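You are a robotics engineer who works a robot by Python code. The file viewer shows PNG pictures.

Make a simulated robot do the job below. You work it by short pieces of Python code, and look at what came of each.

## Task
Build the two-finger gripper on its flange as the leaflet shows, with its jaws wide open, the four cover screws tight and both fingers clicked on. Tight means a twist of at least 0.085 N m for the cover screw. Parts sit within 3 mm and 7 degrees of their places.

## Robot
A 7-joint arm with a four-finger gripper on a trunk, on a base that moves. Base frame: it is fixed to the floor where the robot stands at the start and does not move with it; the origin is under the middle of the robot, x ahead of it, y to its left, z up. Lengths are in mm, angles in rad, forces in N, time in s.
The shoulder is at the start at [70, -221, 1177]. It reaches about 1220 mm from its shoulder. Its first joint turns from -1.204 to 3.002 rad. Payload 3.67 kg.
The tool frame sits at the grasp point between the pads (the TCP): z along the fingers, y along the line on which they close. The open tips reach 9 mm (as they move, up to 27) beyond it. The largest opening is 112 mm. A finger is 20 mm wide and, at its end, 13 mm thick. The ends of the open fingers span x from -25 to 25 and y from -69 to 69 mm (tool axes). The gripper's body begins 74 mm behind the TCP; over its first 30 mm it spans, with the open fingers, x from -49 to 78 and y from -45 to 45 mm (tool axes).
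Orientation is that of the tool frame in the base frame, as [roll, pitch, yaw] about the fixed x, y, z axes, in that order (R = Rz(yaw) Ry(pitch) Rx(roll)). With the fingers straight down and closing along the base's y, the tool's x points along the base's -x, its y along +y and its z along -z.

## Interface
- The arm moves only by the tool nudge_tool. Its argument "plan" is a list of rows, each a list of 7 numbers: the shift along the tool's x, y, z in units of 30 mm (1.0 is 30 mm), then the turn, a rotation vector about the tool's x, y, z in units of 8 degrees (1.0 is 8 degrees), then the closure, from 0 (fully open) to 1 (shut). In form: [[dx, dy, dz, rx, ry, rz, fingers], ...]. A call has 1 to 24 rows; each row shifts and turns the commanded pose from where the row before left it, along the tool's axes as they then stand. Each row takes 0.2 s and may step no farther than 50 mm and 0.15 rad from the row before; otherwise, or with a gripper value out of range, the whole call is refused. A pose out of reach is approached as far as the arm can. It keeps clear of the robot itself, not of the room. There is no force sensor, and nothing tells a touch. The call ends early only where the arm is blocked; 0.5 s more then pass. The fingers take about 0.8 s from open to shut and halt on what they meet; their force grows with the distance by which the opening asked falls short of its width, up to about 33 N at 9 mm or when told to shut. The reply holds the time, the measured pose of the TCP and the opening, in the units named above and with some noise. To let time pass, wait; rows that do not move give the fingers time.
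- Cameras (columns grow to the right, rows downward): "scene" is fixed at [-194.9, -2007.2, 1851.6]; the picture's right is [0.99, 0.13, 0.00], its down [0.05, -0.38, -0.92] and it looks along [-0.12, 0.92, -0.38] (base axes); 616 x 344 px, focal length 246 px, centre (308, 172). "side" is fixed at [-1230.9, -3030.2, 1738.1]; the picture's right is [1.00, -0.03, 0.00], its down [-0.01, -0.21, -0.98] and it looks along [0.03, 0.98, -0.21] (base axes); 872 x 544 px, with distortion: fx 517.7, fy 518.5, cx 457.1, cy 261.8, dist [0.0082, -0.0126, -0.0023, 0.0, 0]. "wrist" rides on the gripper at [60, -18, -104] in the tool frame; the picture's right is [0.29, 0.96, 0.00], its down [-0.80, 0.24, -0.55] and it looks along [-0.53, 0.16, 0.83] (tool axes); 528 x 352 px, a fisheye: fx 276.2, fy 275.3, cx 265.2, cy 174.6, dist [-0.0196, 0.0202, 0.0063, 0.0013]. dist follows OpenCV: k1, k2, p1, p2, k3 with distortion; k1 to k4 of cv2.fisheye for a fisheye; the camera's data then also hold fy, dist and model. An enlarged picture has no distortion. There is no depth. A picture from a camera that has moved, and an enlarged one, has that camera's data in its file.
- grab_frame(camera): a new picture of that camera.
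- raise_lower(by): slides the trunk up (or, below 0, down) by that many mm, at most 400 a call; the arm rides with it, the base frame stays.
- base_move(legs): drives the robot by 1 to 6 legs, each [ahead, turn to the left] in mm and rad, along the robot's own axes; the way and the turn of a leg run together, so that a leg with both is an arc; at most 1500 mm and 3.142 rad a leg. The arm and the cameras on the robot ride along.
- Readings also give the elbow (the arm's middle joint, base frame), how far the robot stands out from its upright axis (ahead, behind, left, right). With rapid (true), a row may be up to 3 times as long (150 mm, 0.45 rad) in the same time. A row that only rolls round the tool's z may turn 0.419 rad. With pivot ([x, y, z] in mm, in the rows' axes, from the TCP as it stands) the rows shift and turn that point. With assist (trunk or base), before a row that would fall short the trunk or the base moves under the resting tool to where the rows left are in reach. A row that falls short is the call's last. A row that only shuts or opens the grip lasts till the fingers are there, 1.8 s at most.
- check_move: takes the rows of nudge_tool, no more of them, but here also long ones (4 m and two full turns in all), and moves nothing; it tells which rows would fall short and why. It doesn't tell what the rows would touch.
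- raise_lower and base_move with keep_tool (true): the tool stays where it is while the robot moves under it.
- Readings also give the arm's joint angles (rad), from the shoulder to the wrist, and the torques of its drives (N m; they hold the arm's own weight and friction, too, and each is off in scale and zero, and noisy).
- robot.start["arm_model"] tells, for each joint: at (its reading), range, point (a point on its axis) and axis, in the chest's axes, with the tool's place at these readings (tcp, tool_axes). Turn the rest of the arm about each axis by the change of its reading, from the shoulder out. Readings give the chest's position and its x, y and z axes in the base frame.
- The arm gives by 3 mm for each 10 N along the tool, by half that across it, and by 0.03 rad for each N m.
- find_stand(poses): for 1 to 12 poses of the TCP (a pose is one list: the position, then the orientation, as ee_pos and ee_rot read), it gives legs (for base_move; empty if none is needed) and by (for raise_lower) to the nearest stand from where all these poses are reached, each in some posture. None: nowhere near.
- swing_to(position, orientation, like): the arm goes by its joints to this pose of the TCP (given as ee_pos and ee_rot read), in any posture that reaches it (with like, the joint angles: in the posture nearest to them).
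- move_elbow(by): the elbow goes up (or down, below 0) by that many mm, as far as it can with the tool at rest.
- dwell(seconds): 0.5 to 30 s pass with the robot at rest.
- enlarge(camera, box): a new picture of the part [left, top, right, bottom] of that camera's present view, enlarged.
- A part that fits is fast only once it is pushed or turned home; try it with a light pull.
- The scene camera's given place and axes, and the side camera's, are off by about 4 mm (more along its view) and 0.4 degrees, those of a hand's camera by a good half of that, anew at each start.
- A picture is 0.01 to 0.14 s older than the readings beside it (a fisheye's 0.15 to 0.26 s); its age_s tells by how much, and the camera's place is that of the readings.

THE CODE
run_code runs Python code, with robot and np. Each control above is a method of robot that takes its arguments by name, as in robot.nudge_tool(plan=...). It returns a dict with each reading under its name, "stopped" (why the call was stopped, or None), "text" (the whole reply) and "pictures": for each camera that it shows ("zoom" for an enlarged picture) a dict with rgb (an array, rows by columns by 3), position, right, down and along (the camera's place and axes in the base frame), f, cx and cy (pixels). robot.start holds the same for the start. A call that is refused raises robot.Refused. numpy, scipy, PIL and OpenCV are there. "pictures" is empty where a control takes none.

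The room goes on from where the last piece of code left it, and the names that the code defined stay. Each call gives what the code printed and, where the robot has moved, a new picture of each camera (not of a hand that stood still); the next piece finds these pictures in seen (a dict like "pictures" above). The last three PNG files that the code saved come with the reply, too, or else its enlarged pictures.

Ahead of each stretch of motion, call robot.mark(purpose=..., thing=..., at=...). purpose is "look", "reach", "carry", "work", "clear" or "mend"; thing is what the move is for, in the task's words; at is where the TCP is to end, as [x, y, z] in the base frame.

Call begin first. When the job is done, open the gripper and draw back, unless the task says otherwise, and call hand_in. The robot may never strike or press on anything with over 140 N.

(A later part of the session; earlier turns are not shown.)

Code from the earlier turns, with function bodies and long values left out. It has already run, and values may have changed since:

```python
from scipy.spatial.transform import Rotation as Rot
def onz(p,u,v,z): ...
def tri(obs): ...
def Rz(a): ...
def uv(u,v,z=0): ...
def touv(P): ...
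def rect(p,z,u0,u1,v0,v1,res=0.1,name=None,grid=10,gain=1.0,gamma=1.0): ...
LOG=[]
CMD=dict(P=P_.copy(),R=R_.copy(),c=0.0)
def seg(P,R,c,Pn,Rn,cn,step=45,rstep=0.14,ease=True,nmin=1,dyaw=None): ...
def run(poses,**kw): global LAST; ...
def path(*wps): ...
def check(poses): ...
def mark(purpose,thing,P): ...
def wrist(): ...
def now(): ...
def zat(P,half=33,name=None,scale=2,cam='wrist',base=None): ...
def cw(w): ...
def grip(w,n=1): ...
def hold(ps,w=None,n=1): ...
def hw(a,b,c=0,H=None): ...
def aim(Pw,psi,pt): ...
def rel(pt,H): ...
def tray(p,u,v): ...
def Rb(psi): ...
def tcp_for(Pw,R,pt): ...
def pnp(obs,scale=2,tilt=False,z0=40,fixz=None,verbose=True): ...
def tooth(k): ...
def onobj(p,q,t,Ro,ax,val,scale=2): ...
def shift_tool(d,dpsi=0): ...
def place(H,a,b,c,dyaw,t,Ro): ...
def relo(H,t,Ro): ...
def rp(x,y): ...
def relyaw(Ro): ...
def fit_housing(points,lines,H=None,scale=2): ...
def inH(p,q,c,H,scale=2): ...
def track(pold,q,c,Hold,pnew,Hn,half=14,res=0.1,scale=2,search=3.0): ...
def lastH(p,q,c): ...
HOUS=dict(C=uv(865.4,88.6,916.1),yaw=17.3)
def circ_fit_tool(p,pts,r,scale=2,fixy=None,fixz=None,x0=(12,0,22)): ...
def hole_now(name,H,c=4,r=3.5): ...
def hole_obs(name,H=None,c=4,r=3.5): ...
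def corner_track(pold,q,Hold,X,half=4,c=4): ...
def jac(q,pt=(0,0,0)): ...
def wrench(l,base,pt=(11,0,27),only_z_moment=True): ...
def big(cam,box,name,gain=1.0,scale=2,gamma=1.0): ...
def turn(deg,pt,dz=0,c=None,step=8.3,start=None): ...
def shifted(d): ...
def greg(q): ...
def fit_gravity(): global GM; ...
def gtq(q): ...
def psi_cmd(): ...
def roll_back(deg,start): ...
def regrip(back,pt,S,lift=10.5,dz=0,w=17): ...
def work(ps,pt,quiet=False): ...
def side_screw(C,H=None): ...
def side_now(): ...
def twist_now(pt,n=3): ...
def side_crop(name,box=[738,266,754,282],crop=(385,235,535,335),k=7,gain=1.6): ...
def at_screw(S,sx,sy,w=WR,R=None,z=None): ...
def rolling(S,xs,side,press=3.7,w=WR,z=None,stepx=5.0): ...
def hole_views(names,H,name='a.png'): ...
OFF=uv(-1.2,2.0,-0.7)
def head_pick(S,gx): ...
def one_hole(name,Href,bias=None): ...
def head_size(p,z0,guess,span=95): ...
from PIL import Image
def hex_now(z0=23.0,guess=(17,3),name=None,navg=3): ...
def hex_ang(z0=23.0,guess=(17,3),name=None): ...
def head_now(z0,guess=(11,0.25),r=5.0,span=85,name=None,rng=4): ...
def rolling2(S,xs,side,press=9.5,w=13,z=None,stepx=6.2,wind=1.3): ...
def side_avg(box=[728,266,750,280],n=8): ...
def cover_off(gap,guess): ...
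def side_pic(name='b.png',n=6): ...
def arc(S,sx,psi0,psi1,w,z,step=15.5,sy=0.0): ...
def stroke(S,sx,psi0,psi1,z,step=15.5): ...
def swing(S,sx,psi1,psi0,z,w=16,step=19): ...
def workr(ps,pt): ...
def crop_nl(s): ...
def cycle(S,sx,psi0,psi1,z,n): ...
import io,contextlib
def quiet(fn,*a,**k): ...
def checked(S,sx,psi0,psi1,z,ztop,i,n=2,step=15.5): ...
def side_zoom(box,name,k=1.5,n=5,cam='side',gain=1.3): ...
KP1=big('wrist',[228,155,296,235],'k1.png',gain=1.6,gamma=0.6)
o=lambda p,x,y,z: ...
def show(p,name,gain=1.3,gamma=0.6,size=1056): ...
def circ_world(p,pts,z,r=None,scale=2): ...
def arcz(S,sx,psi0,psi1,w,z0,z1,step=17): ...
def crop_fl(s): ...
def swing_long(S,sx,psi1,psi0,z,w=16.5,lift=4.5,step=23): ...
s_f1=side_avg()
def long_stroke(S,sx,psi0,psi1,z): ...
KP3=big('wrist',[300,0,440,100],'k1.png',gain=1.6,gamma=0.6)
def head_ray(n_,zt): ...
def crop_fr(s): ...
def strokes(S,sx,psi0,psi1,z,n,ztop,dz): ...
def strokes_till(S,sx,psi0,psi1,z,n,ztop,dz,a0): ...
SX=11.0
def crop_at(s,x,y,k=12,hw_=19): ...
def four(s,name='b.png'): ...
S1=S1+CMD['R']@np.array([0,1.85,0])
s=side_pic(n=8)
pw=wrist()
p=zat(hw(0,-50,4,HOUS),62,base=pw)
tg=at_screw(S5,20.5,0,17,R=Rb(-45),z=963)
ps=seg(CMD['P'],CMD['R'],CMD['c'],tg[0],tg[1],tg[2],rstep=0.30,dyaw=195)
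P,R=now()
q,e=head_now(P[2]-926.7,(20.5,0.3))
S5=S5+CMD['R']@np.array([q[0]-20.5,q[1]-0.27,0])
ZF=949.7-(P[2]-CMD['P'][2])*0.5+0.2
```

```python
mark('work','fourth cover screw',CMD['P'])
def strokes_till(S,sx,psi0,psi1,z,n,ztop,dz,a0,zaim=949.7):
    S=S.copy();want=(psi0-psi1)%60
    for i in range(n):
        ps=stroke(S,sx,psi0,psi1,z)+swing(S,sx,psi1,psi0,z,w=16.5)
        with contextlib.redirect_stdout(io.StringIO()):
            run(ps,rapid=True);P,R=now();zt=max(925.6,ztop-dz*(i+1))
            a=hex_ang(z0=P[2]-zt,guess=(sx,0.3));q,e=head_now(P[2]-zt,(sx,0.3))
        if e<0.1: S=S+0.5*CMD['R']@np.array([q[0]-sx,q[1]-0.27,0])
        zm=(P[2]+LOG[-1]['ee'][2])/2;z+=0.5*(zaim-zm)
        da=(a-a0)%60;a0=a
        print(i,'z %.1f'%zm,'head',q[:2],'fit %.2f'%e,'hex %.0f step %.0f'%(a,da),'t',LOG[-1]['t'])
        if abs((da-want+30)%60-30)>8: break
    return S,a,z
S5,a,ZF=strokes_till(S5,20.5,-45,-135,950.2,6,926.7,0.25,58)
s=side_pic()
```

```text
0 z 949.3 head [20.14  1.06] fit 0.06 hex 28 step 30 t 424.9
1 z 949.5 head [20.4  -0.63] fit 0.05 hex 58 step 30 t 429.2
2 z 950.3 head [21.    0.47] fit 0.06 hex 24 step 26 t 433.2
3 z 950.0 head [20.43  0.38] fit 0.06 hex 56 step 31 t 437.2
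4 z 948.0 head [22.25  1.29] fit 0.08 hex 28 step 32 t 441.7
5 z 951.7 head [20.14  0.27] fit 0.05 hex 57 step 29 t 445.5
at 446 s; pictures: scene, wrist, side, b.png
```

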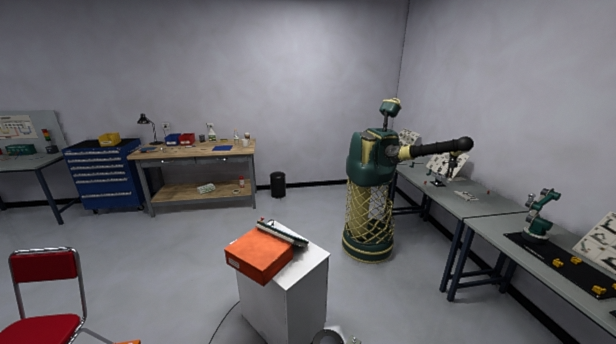

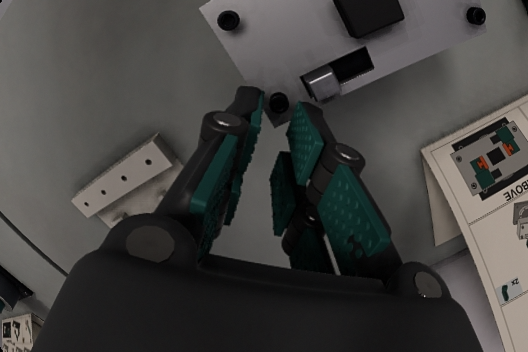

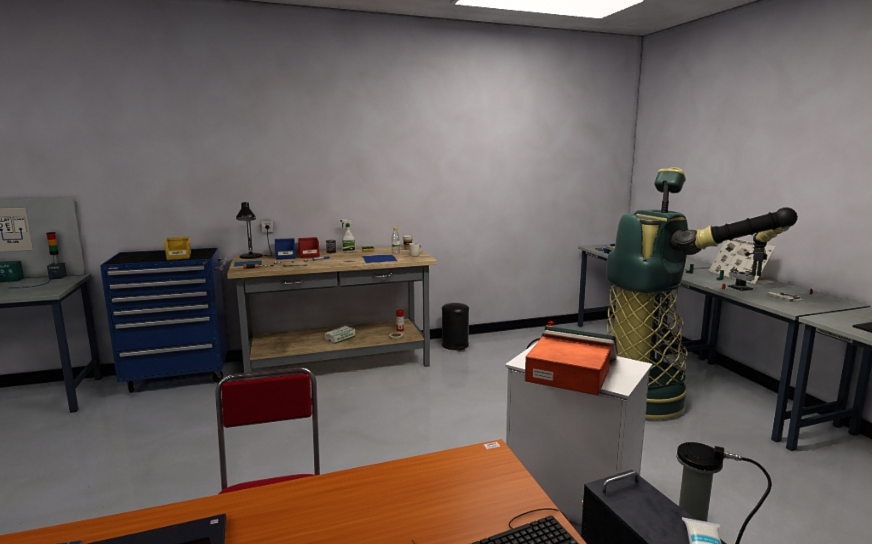

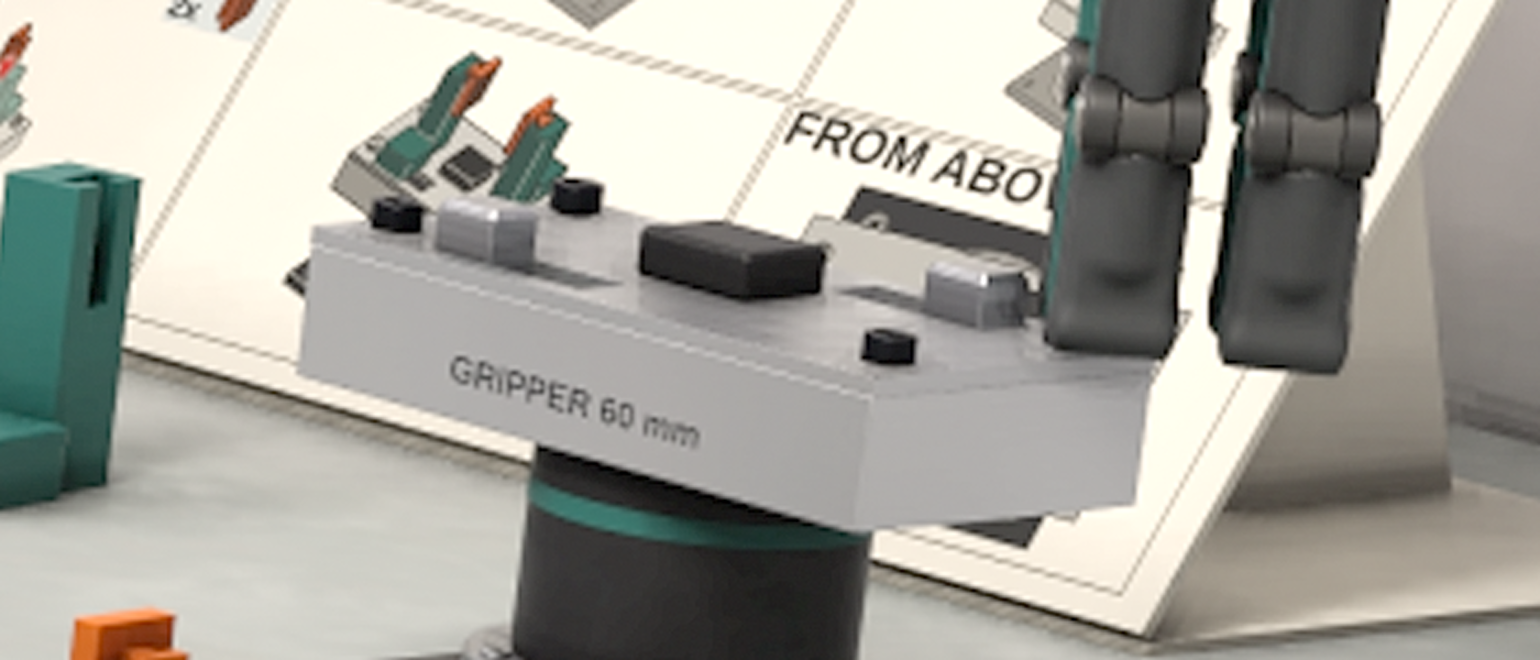

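```python
print(ZF)
ps=[at_screw(S5,20.5,0,16.5,R=Rb(-45),z=ZF-0.5)]+stroke(S5,20.5,-45,-137,ZF-0.5)
quiet(workr,ps,(20.5,0.27,25));twist_now((20.5,0.27,25),2)
a=hex_ang(z0=24,guess=(20.5,0.3),name='h0.png')
quiet(work,hold([],18),(20.5,0.27,25));twist_now((20.5,0.27,25),2)
s=side_avg(n=10);four(s)
a=hex_ang(z0=24,guess=(20.5,0.3),name='h0.png')
```

```text
949.8697265304485
t 447.9 cam-tcp [874.5   13.16 949.52] yaw -119.42 err [ 1.1  -2.59  0.15] rot err(deg) [-0.17 -0.07 -0.42] ee-cam [-0.77  0.3  -0.12] w 10.0 stopped None
   force [ 3.03  0.37 -1.65] twist -0.026
force [ 3.52 -0.37 -1.86] twist [0.01 0.  ]
head (tool) [20.26  0.41 24.  ] fit 0.146
hex tool 32.6  world(cw) 32.1  strength 0.064
t 449.4 cam-tcp [874.5   14.28 949.47] yaw -119.59 err [ 1.11 -1.46  0.1 ] rot err(deg) [-0.05  0.04 -0.59] ee-cam [-0.43 -0.72 -0.07] w 17.5 stopped None
   force [ 0.64  0.2  -2.68] twist -0.058
force [ 0.05  0.22 -2.68] twist [-0.06 -0.04]
head (tool) [19.08 -0.47 24.  ] fit 0.058
hex tool 28.6  world(cw) 28.1  strength 0.052
at 450 s; pictures: scene, wrist, side, b.png, h0.png
```

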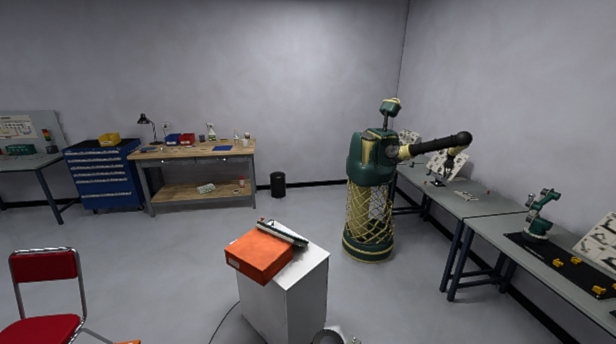

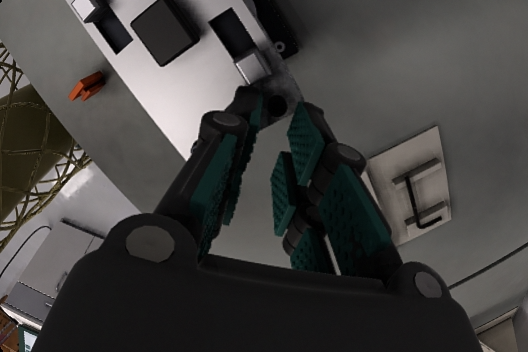

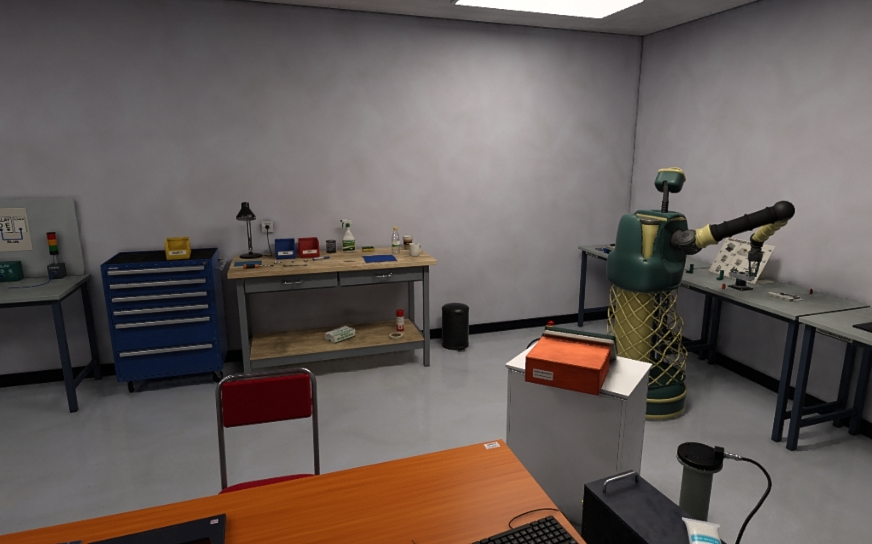

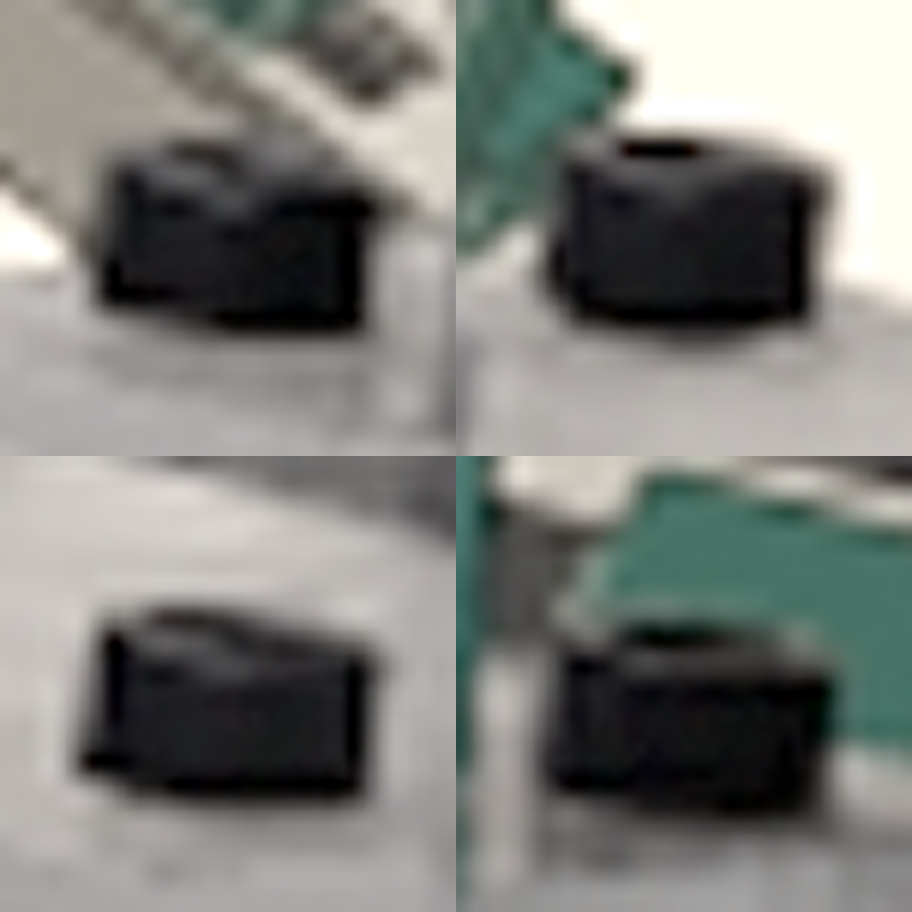

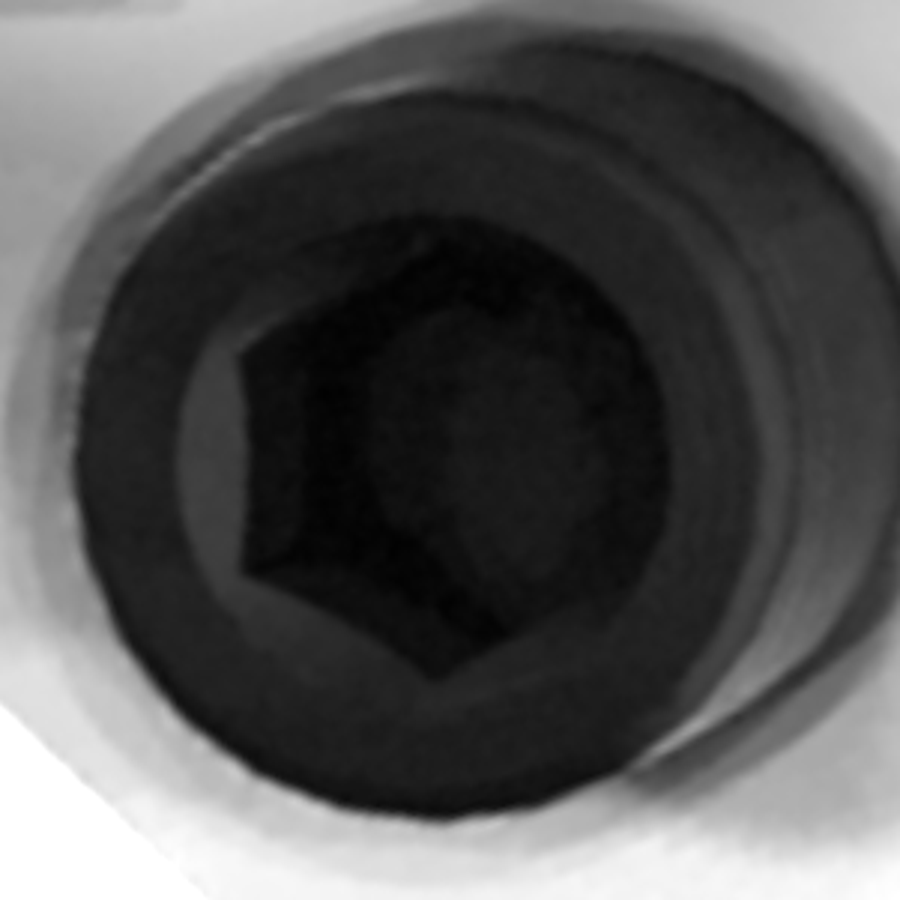

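```python
ZF=CMD['P'][2]+0.4
quiet(workr,hold(arc(S5,20.5,-137,-45,16.5,ZF,19)),(20.5,0.27,25))
def stroke_check(S,sx,psi0,psi1,z,a0,step=13):
    quiet(workr,stroke(S,sx,psi0,psi1,z,step),(sx,0.27,25));twist_now((sx,0.27,25),2)
    quiet(work,hold([],17),(sx,0.27,25));P,R=now()
    a=hex_ang(z0=P[2]-925.6,guess=(sx,0.3));print('step',round((a-a0)%60),'of',psi0-psi1);return a
a=stroke_check(S5,20.5,-45,-135,ZF,28.1)
s=side_avg(n=10);four(s)
```

```text
t 452.2 cam-tcp [902.28  12.44 950.47] yaw -27.26 err [-0.6  -2.41  0.7 ] rot err(deg) [ 0.12 -0.04 -0.26] ee-cam [ 0.95 -0.05 -0.27] w 16.4 stopped None
   force [ 0.45  0.12 -0.54] twist 0.020
t 454.6 cam-tcp [874.1   12.05 950.76] yaw -117.44 err [ 0.21 -3.17  0.99] rot err(deg) [-0.14  0.24 -0.44] ee-cam [-1.03  0.04 -0.26] w 9.1 stopped None
   force [ 3.62  2.82 -1.29] twist 0.042
force [ 3.82  2.22 -1.3 ] twist [0.09 0.02]
t 456.1 cam-tcp [875.18  12.69 950.61] yaw -117.27 err [ 1.3  -2.53  0.84] rot err(deg) [-0.11  0.2  -0.27] ee-cam [ 0.34  0.81 -0.71] w 16.6 stopped None
   force [ 0.4   0.24 -1.36] twist -0.031
head (tool) [19.05 -0.23 25.02] fit 0.062
hex tool 56.0  world(cw) 53.2  strength 0.050
step 25 of 90
at 456 s; pictures: scene, wrist, side, b.png
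```

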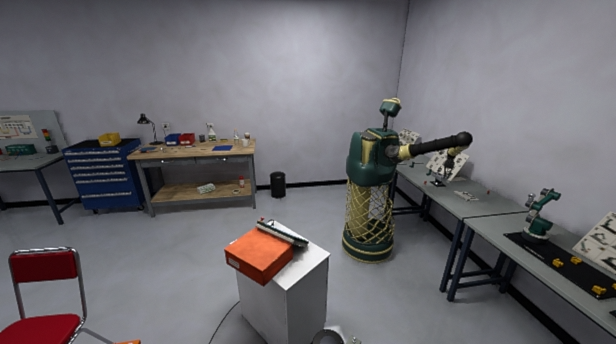

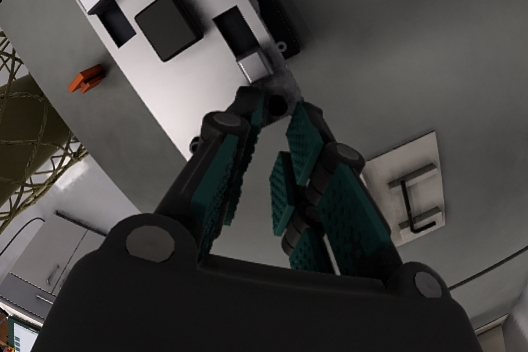

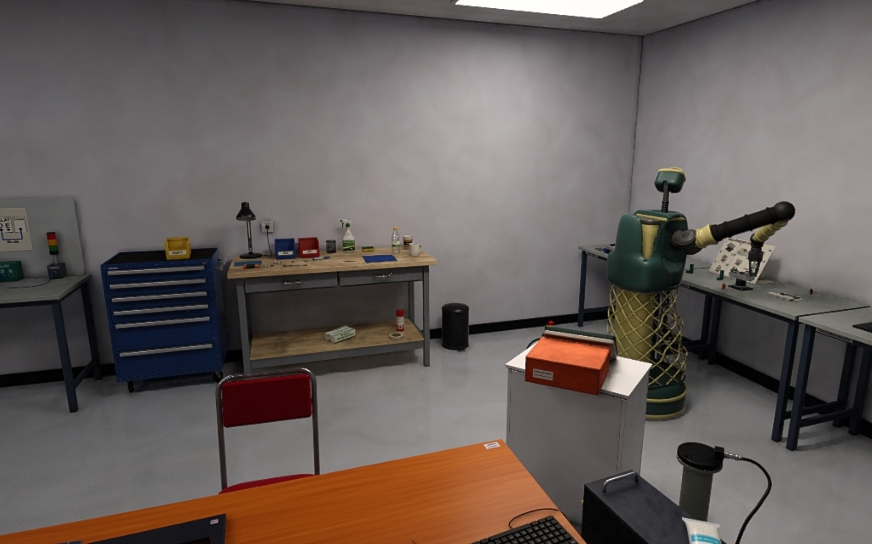

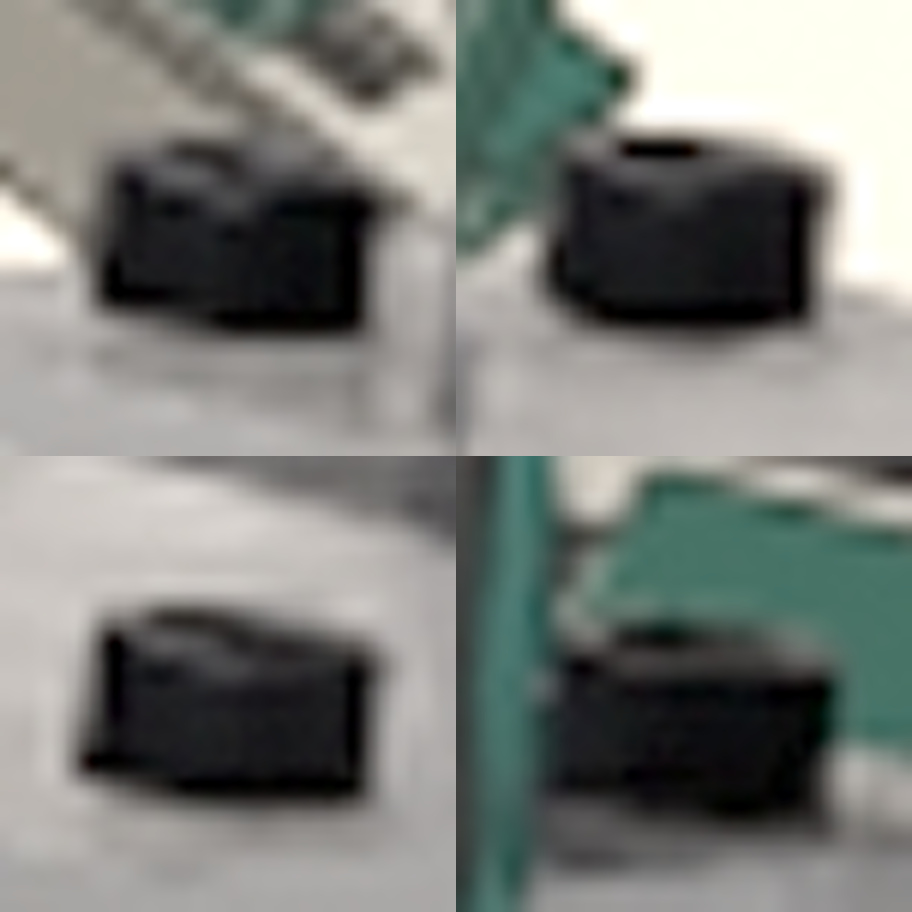

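```python
SX=11.0
mark('clear','fourth cover screw',CMD['P']+[0,0,14])
quiet(run,[at_screw(S5,20.5,0,17,z=956),at_screw(S5,20.5,0,17,z=964)])
CMD['R']=Rz(-0.3)@CMD['R']
S4=S5+Rz(17.3)@np.array([0,122,0])
tg=at_screw(S4,SX,0,17,R=Rb(45),z=964)
mark('reach','third cover screw',at_screw(S4,SX,0,17,R=Rb(45),z=950)[0])
ps=seg(CMD['P'],CMD['R'],CMD['c'],tg[0],tg[1],tg[2],rstep=0.28,dyaw=180)
n=len(ps)
for i,p_ in enumerate(ps): p_[0][2]+=5*np.sin(np.pi*(i+1)/n)
quiet(run,hold(ps,n=2),rapid=True)
P,R=now();a=hex_ang(z0=P[2]-926.6,guess=(SX,0.3));q,e=head_now(P[2]-926.6,(SX,0.3))
S4=S4+CMD['R']@np.array([q[0]-SX,q[1]-0.27,0])
quiet(work,hold([at_screw(S4,SX,0,16.5,R=Rb(45),z=z) for z in (958,952.5,949.8)]),(SX,0.27,25))
s=side_avg();Image.fromarray(np.hstack([crop_fl(s_f1),crop_fl(s)])).save('b.png')
```

```text
t 456.8 cam-tcp [874.54  13.74 965.04] yaw -117.08 err [ 0.65 -1.49  1.04] rot err(deg) [-0.03  0.2  -0.08] ee-cam [-1.19 -1.42 -1.14] w 16.6 stopped None
t 459.9 cam-tcp [898.72 155.86 962.64] yaw 62.91 err [ 0.69 -3.25 -1.36] rot err(deg) [ 0.15  0.2  -0.09] ee-cam [-1.13  0.63  1.36] w 16.6 stopped None
head (tool) [11.27  0.92 36.04] fit 0.085
hex tool 46.3  world(cw) 43.4  strength 0.061
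head (tool) [11.28  0.91 36.04] fit 0.088
t 460.8 cam-tcp [897.31 156.67 949.17] yaw 62.73 err [-0.07 -2.7  -0.63] rot err(deg) [ 0.2   0.23 -0.27] ee-cam [ 0.12 -0.03  0.73] w 16.6 stopped None
   force [ 0.34  0.12 -0.28] twist -0.008
at 461 s; pictures: scene, wrist, side, b.png
```

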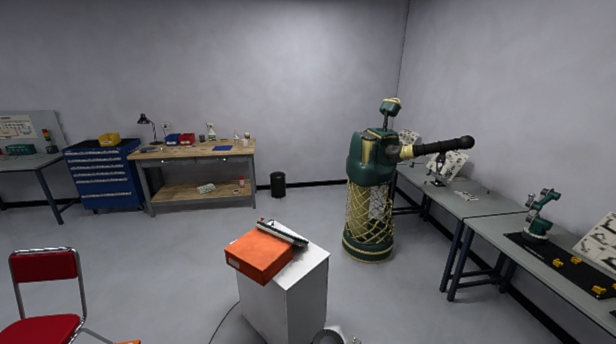

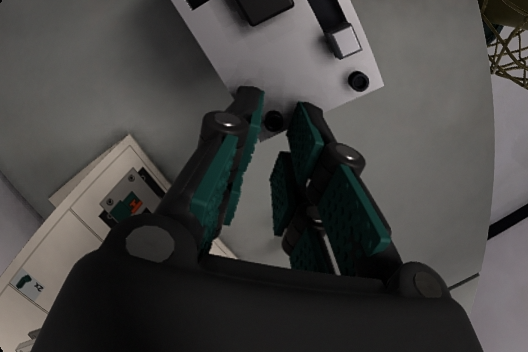

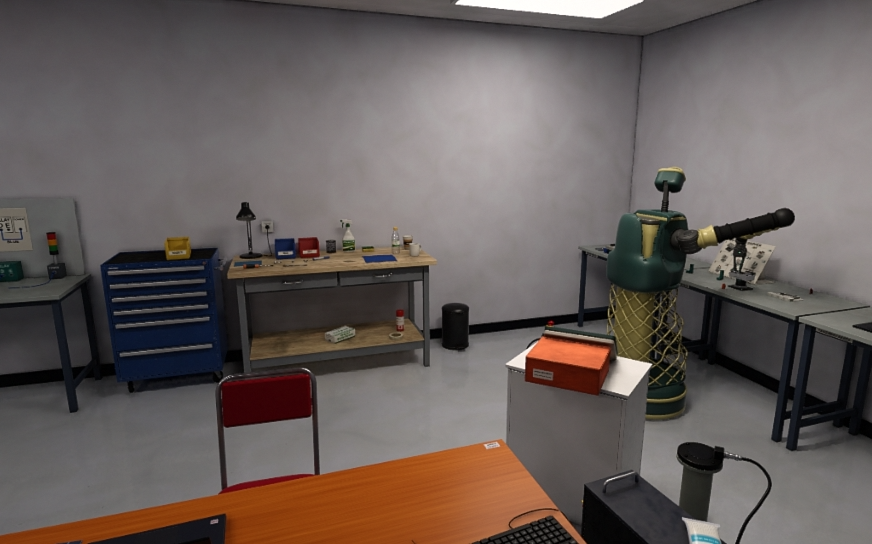

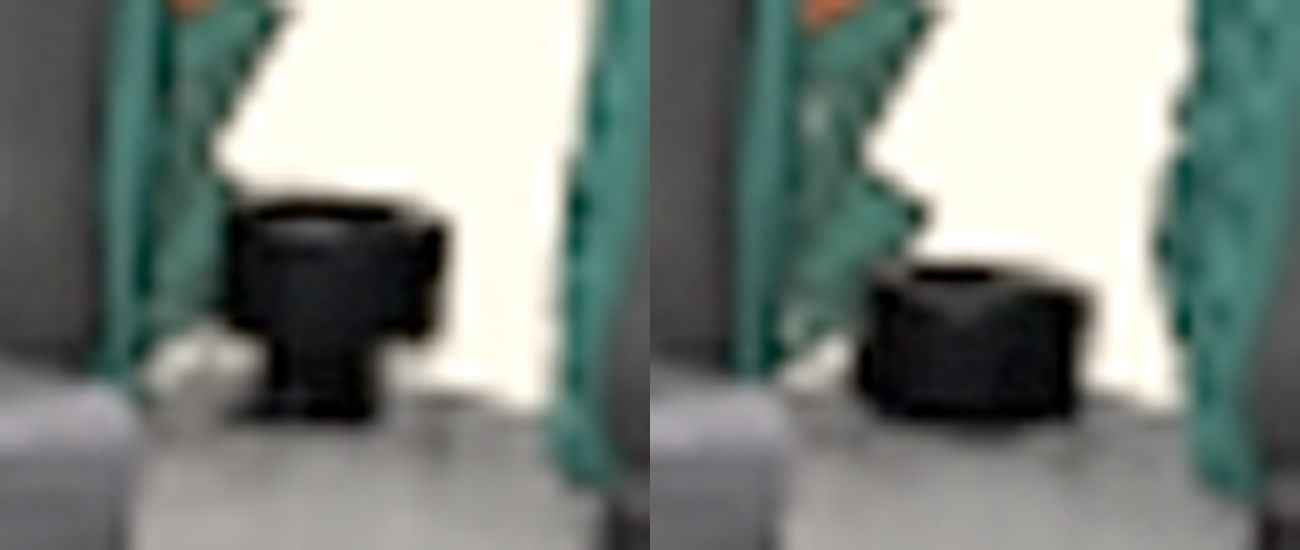

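```python
mark('work','third cover screw',at_screw(S4,SX,0,0,R=Rb(-265),z=950.1)[0])
ps=[at_screw(S4,SX,0,0,R=Rb(45),z=950.1)]+hold(arcz(S4,SX,45,-265,0,950.1,949.9,step=15.5));print(len(ps))
quiet(workr,ps,(SX,0.27,25))
mark('clear','third cover screw',CMD['P']+[0,0,16])
quiet(run,hold([at_screw(S4,SX,0,18,z=950.3),at_screw(S4,SX,0,18,z=957),at_screw(S4,SX,0,18,z=968)],n=2))
P,R=now();a=hex_ang(z0=P[2]-925.8,guess=(SX,0.3))
s=side_avg(n=10);four(s)
```

```text
23
t 465.9 cam-tcp [890.14 160.11 947.07] yaw 112.91 err [ 1.41 -2.65 -2.83] rot err(deg) [ 0.07  0.25 -0.09] ee-cam [-0.99  0.49  1.53] w 9.3 stopped None
   force [ 2.29 -2.28  8.95] twist 0.000
t 467.4 cam-tcp [889.31 160.57 967.15] yaw 112.90 err [ 0.58 -2.19 -0.85] rot err(deg) [ 0.14 -0.22 -0.1 ] ee-cam [-1.11 -0.3   0.85] w 17.8 stopped None
head (tool) [10.46  0.61 41.35] fit 0.079
hex tool 51.6  world(cw) 58.7  strength 0.053
at 467 s; pictures: scene, wrist, side, b.png
```

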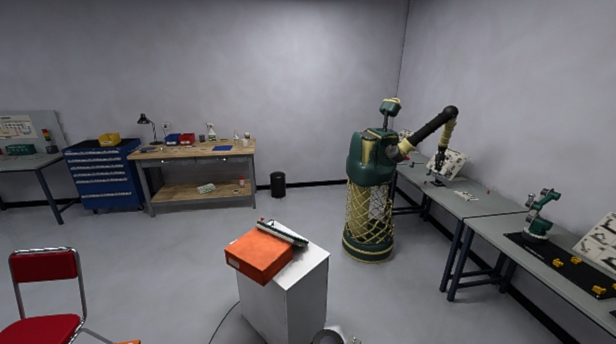

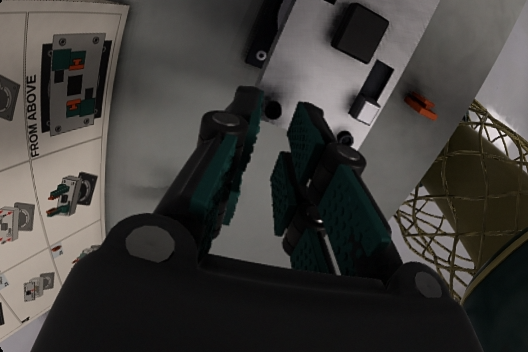

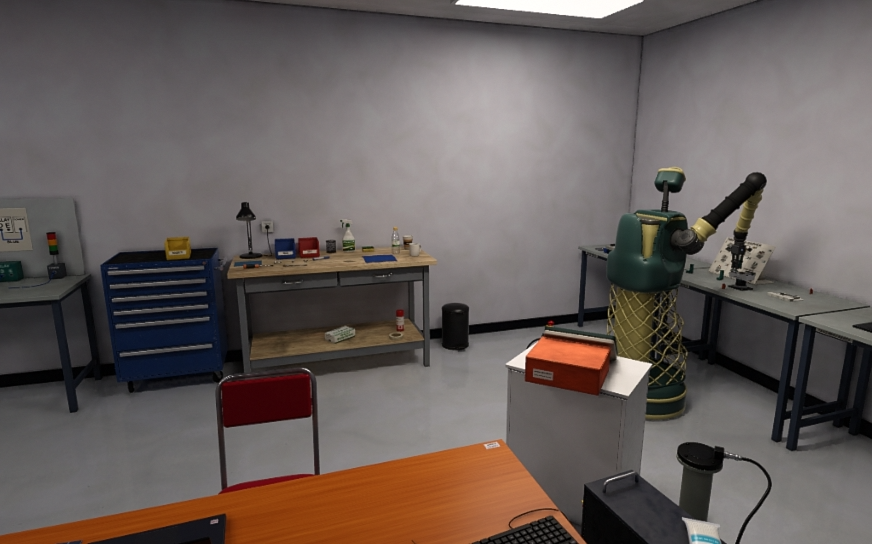

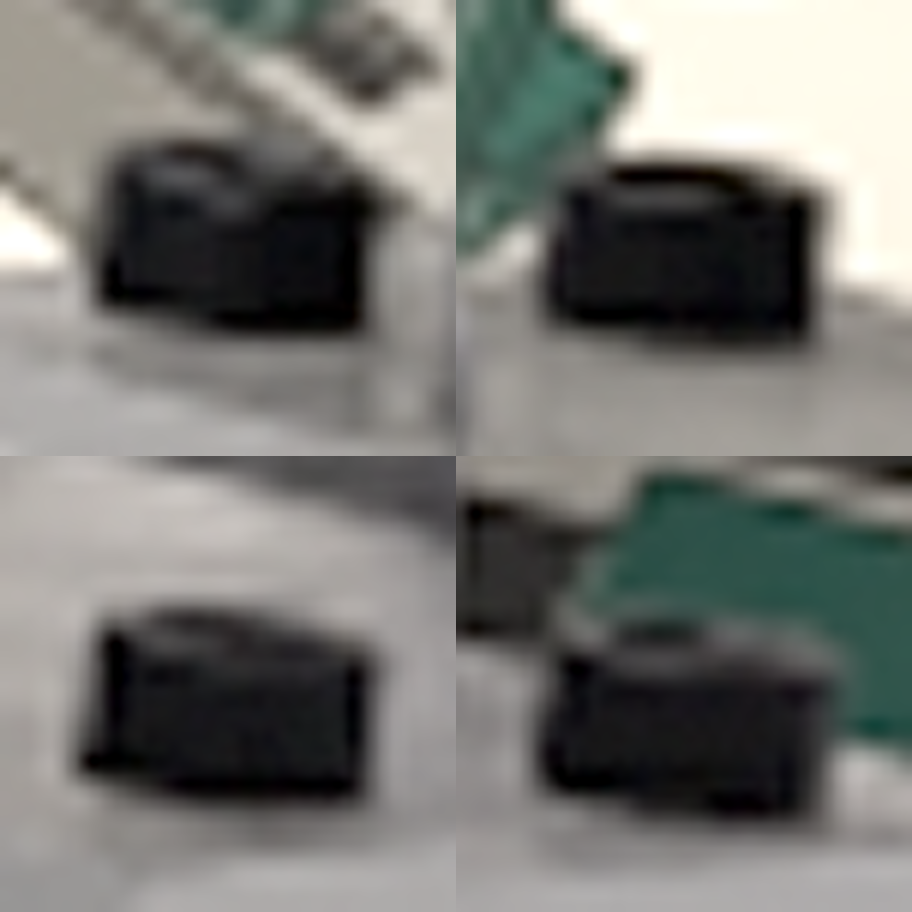

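```python
for nm,a,b in (('tip top',(493,860),(683,235)),('block near',(590,98),(98,395)),('block far',(352,955),(806,303)),('plate corner',(35,973),(872,502))):
    try: print(nm,[touv(x) if np.ndim(x)==1 and len(x)==3 else x for x in np.atleast_2d(tri([(KP1,a[0]/2,a[1]/2),(KP3,b[0]/2,b[1]/2)])[0])])
    except Exception as ex: print(nm,ex)
```

```text
tip top [array([ 992.4 , -227.86,  833.78])]
block near [array([ 942.97, -214.13,  830.66])]
block far [array([1004.24, -239.3 ,  828.09])]
plate corner [array([1014.78, -264.04,  815.29])]
at 467 s; pictures: none, as the robot has not moved
```

```python
CMD['P']=CMD['P']+uv(1.9,-4.5,-0.4)
def Rx(d): return Rot.from_rotvec([np.radians(d),0,0]).as_matrix()
RK=Rb(-271)@Rx(22)
KB=uv(958.6,-227.6,831.7)     # where the two arms' axes meet
KPT=np.array([41.0,0.27,21.5])
Pg=tcp_for(KB,RK,KPT)-OFF;Ph=Pg-RK[:,2]*24
print(touv(Pg),touv(Ph))
mark('reach','hex key',Pg)
ps=path(dict(P=uv(893,100,985),R=Rb(-267)@Rx(3),c=cw(16),ease=False),dict(P=uv(915,-40,972),R=Rb(-270)@Rx(12),ease=False),dict(P=Ph+uv(-8,22,26),R=RK,ease=False),dict(P=Ph,step=20,ease=False))
print(len(ps));check(ps)
run(hold(ps,n=2))
pw=wrist();P,R=now()
pk=zat(P+R@np.array([25,0,45]),60,base=pw);show(pk,'h.png')
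zs=side_zoom([765,275,815,305],'k.png',1.6)
```

```text
[ 952.71 -188.47  852.44] [ 943.72 -188.31  874.69]
12
every row is in reach
NOTE ["joints allow a turn about the tool's z of: [1.571, -5.934]"]
t 470.4 cam-tcp [ 941.98 -186.28  874.56] yaw 107.05 err [-1.75  2.03 -0.13] rot err(deg) [-0.03 -0.13  0.05] ee-cam [-0.73 -0.83  0.44] w 16.3 stopped None
   q [ 2.42  0.27 -0.34  2.08  1.92 -0.18  2.44] tq [ 35.49 -11.79  -0.57  -6.04  -0.02  -0.45   0.1 ] elbow [ 702.27 -100.01 1525.4 ]
at 470 s; pictures: scene, wrist, side, h.png, k.png
```

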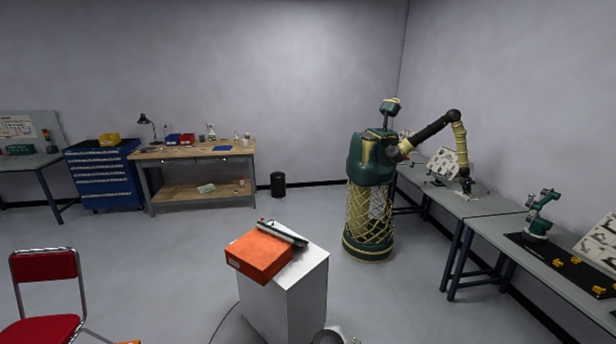

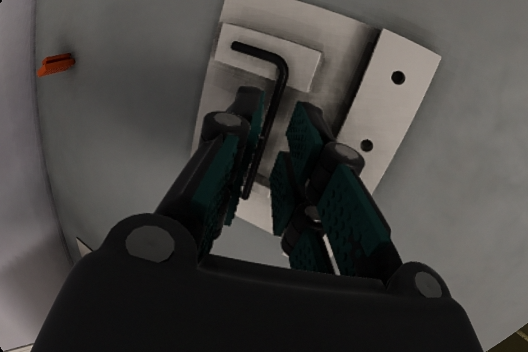

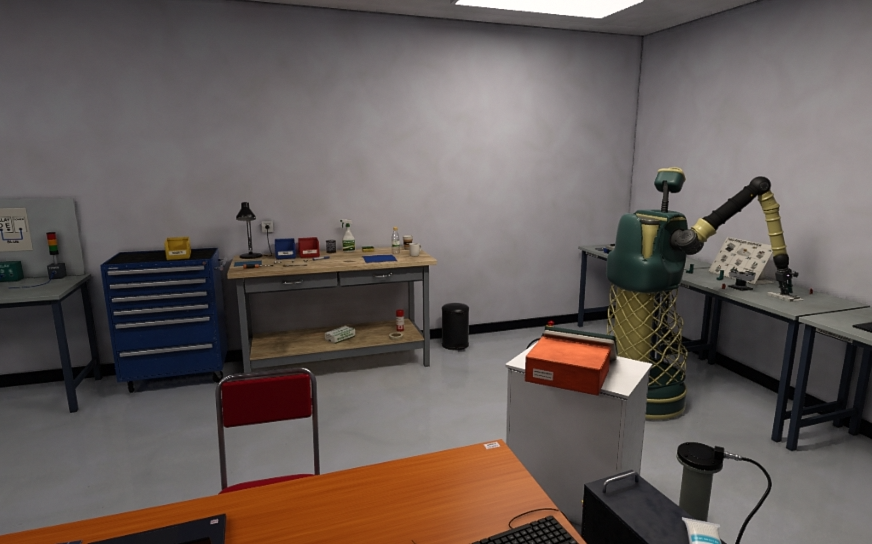

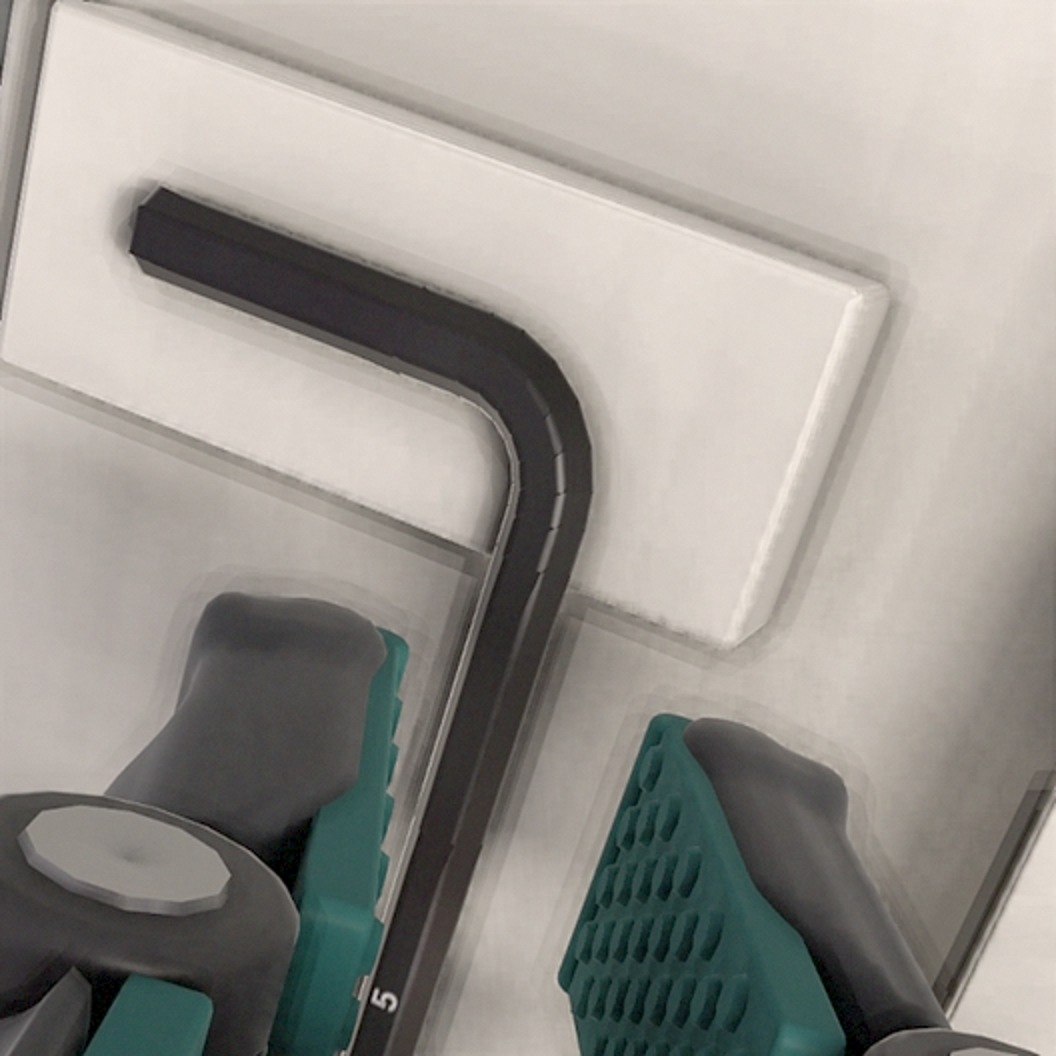

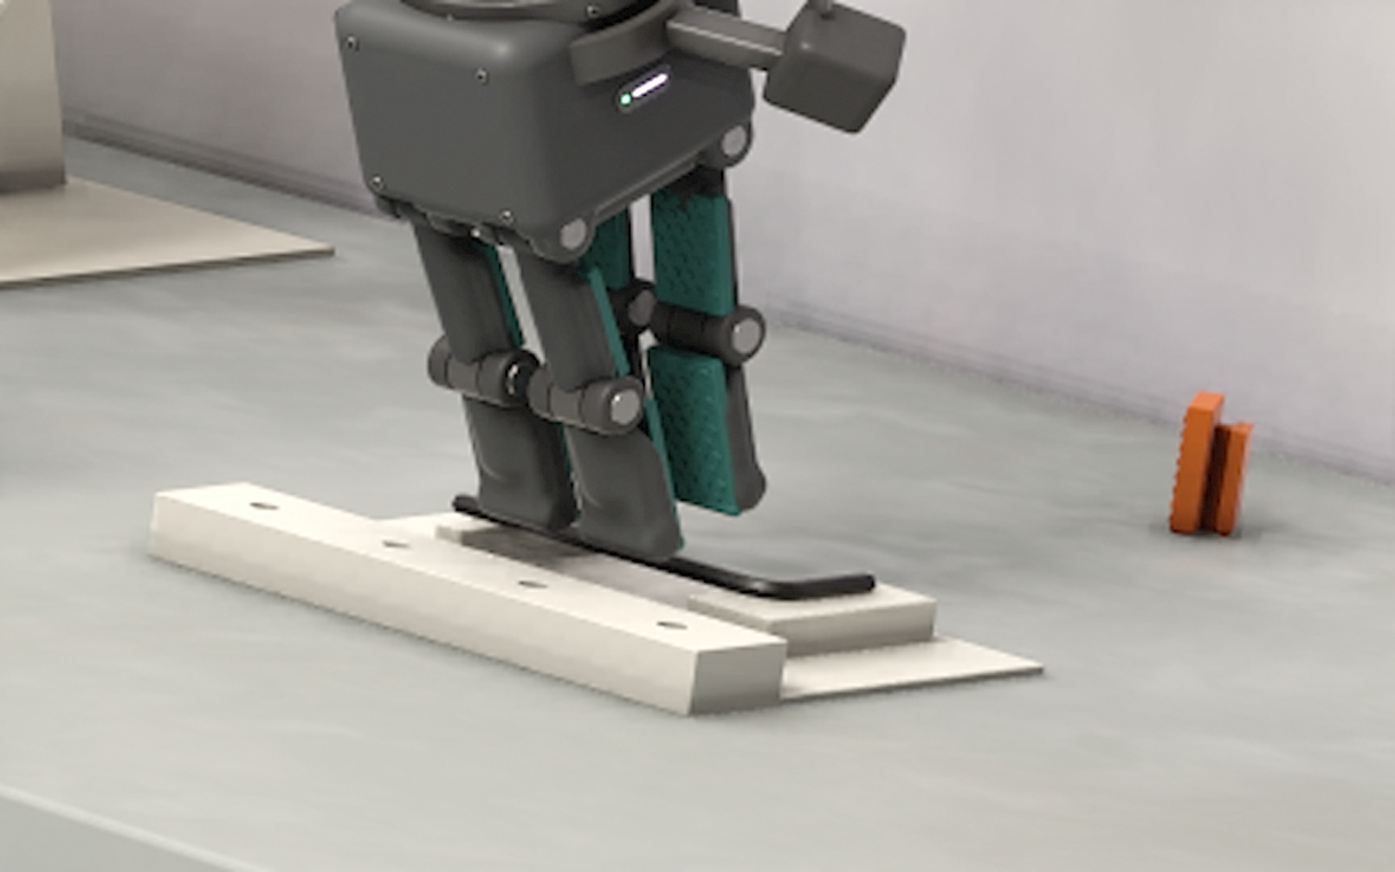

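```python
T_=lambda p,x,y,z: R.T@(onz(p,x/2,y/2,z)-P)
for z in (831.7,):
    A=(T_(pk,497,560,z)+T_(pk,575,560,z))/2;B=(T_(pk,371,1000,z)+T_(pk,436,1000,z))/2
    C=(T_(pk,300,238,z)+T_(pk,300,327,z))/2;D=(T_(pk,160,187,z)+T_(pk,142,272,z))/2
    print(A,B,C,D,'widths',np.linalg.norm(T_(pk,160,187,z)-T_(pk,142,272,z)))
print('block edge',T_(pk,650,620,829.3),T_(pk,250,460,829.3))
print('tip tri',touv(tri([(KP1,493/2,860/2),(KP3,683/2,235/2),(pk,136/2,229/2)])[0]),touv(onz(pk,136/2,229/2,834.2)))
pk2=zat(P+R@np.array([-40,0,45]),30,base=pw);show(pk2,'h.png',size=1056)
```

```text
[27.18  0.57 46.05] [-8.63  1.08 45.82] [ 38.71 -20.18  54.49] [ 38.44 -31.29  59.01] widths 5.691819316245469
block edge [25.71  9.67 44.94] [ 25.62 -20.76  57.31]
tip tri [ 990.6  -226.94  836.89] [ 992.46 -225.67  834.2 ]
at 470 s; pictures: h.png
```

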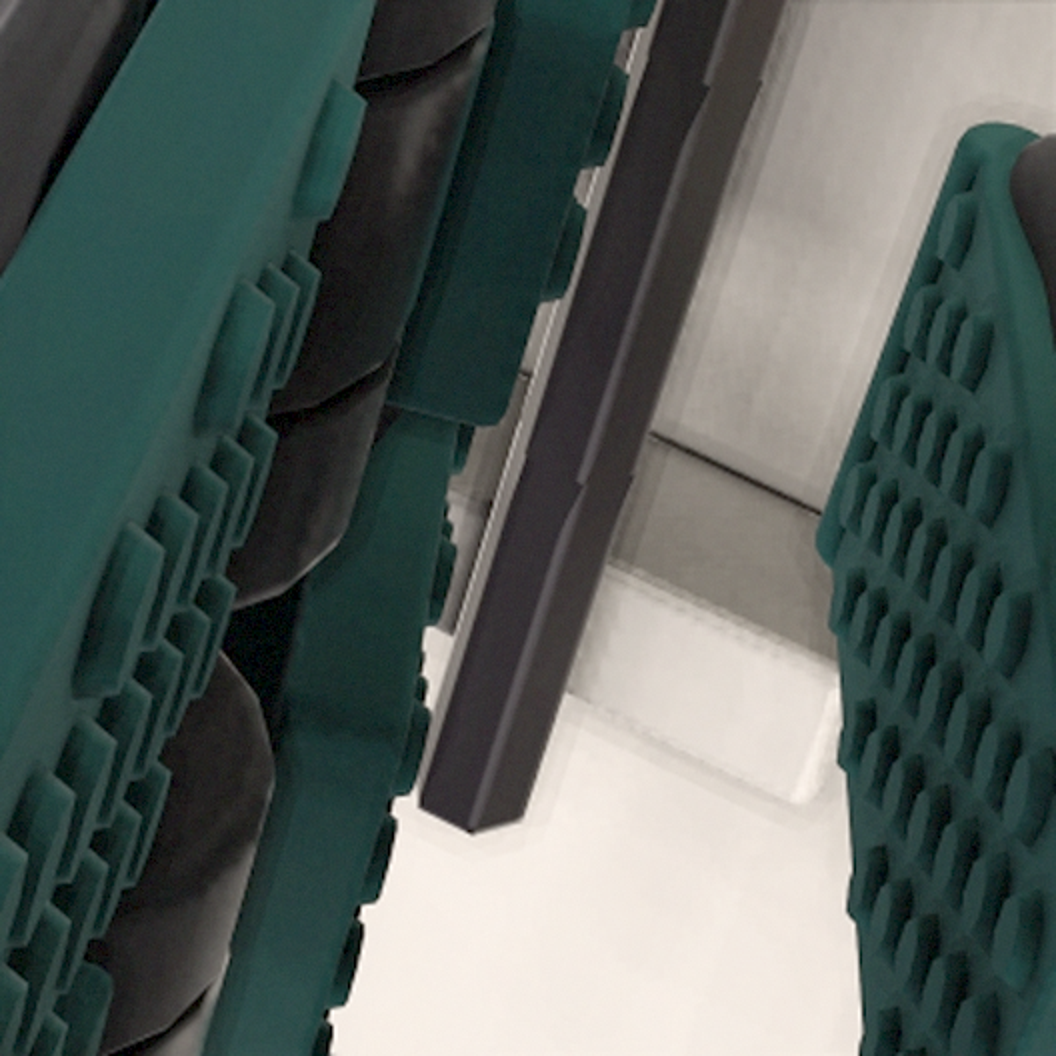

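```python
E=(T_(pk2,419,805,831.7)+T_(pk2,523,818,831.7))/2;print(E)
sl=(A[1]-E[1])/(A[0]-E[0]);y0=A[1]-sl*A[0];print(np.degrees(sl),y0)
Rn=Rz(-np.degrees(sl)*0.93)@CMD['R']
d=CMD['R']@np.array([38.6-41.0,y0-0.27,0]);P1=CMD['P']+d
ps=[(P1+CMD['R'][:,2]*s,Rn,cw(w)) for s,w in ((6,14),(14,12),(20,12),(23.9,12))]
quiet(work,hold(ps),(0,0,22))
quiet(work,hold([],0),(0,0,22))
KGRASP=dict(P=CMD['P'].copy(),R=CMD['R'].copy(),Pm=now()[0])
mark('carry','hex key',uv(890,-20,950))
quiet(run,hold([shifted(np.array([0,0,5.])),shifted(np.array([0,0,16.])),shifted(np.array([0,0,30.]))],n=2))
pw=wrist();P,R=now()
pk=zat(P+R@np.array([30,-10,28]),60,base=pw);show(pk,'h.png')
zs=side_zoom([765,275,815,305],'k.png',1.6)
```

```text
[-57.74   0.9   45.87]
-0.21913363006822856 0.6774461947008956
t 471.6 cam-tcp [ 951.64 -184.79  853.26] yaw 107.05 err [-0.7   1.27  0.89] rot err(deg) [-0.12  0.11 -0.15] ee-cam [-0.8   0.02  1.04] w 12.3 stopped None
   force [ 15.22   4.67 -15.36] twist 1.173
t 472.2 cam-tcp [ 952.03 -185.13  853.16] yaw 107.05 err [-0.31  0.93  0.79] rot err(deg) [-0.13  0.08 -0.16] ee-cam [-0.87  0.05  1.14] w 5.5 stopped None
   force [ 15.79   4.7  -16.32] twist 1.216
t 473.4 cam-tcp [ 951.01 -181.81  883.54] yaw 107.09 err [-1.33  4.26  1.17] rot err(deg) [-0.01  0.19 -0.12] ee-cam [ 0.64 -0.81 -1.34] w 5.5 stopped None
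at 473 s; pictures: scene, wrist, side, h.png, k.png
```

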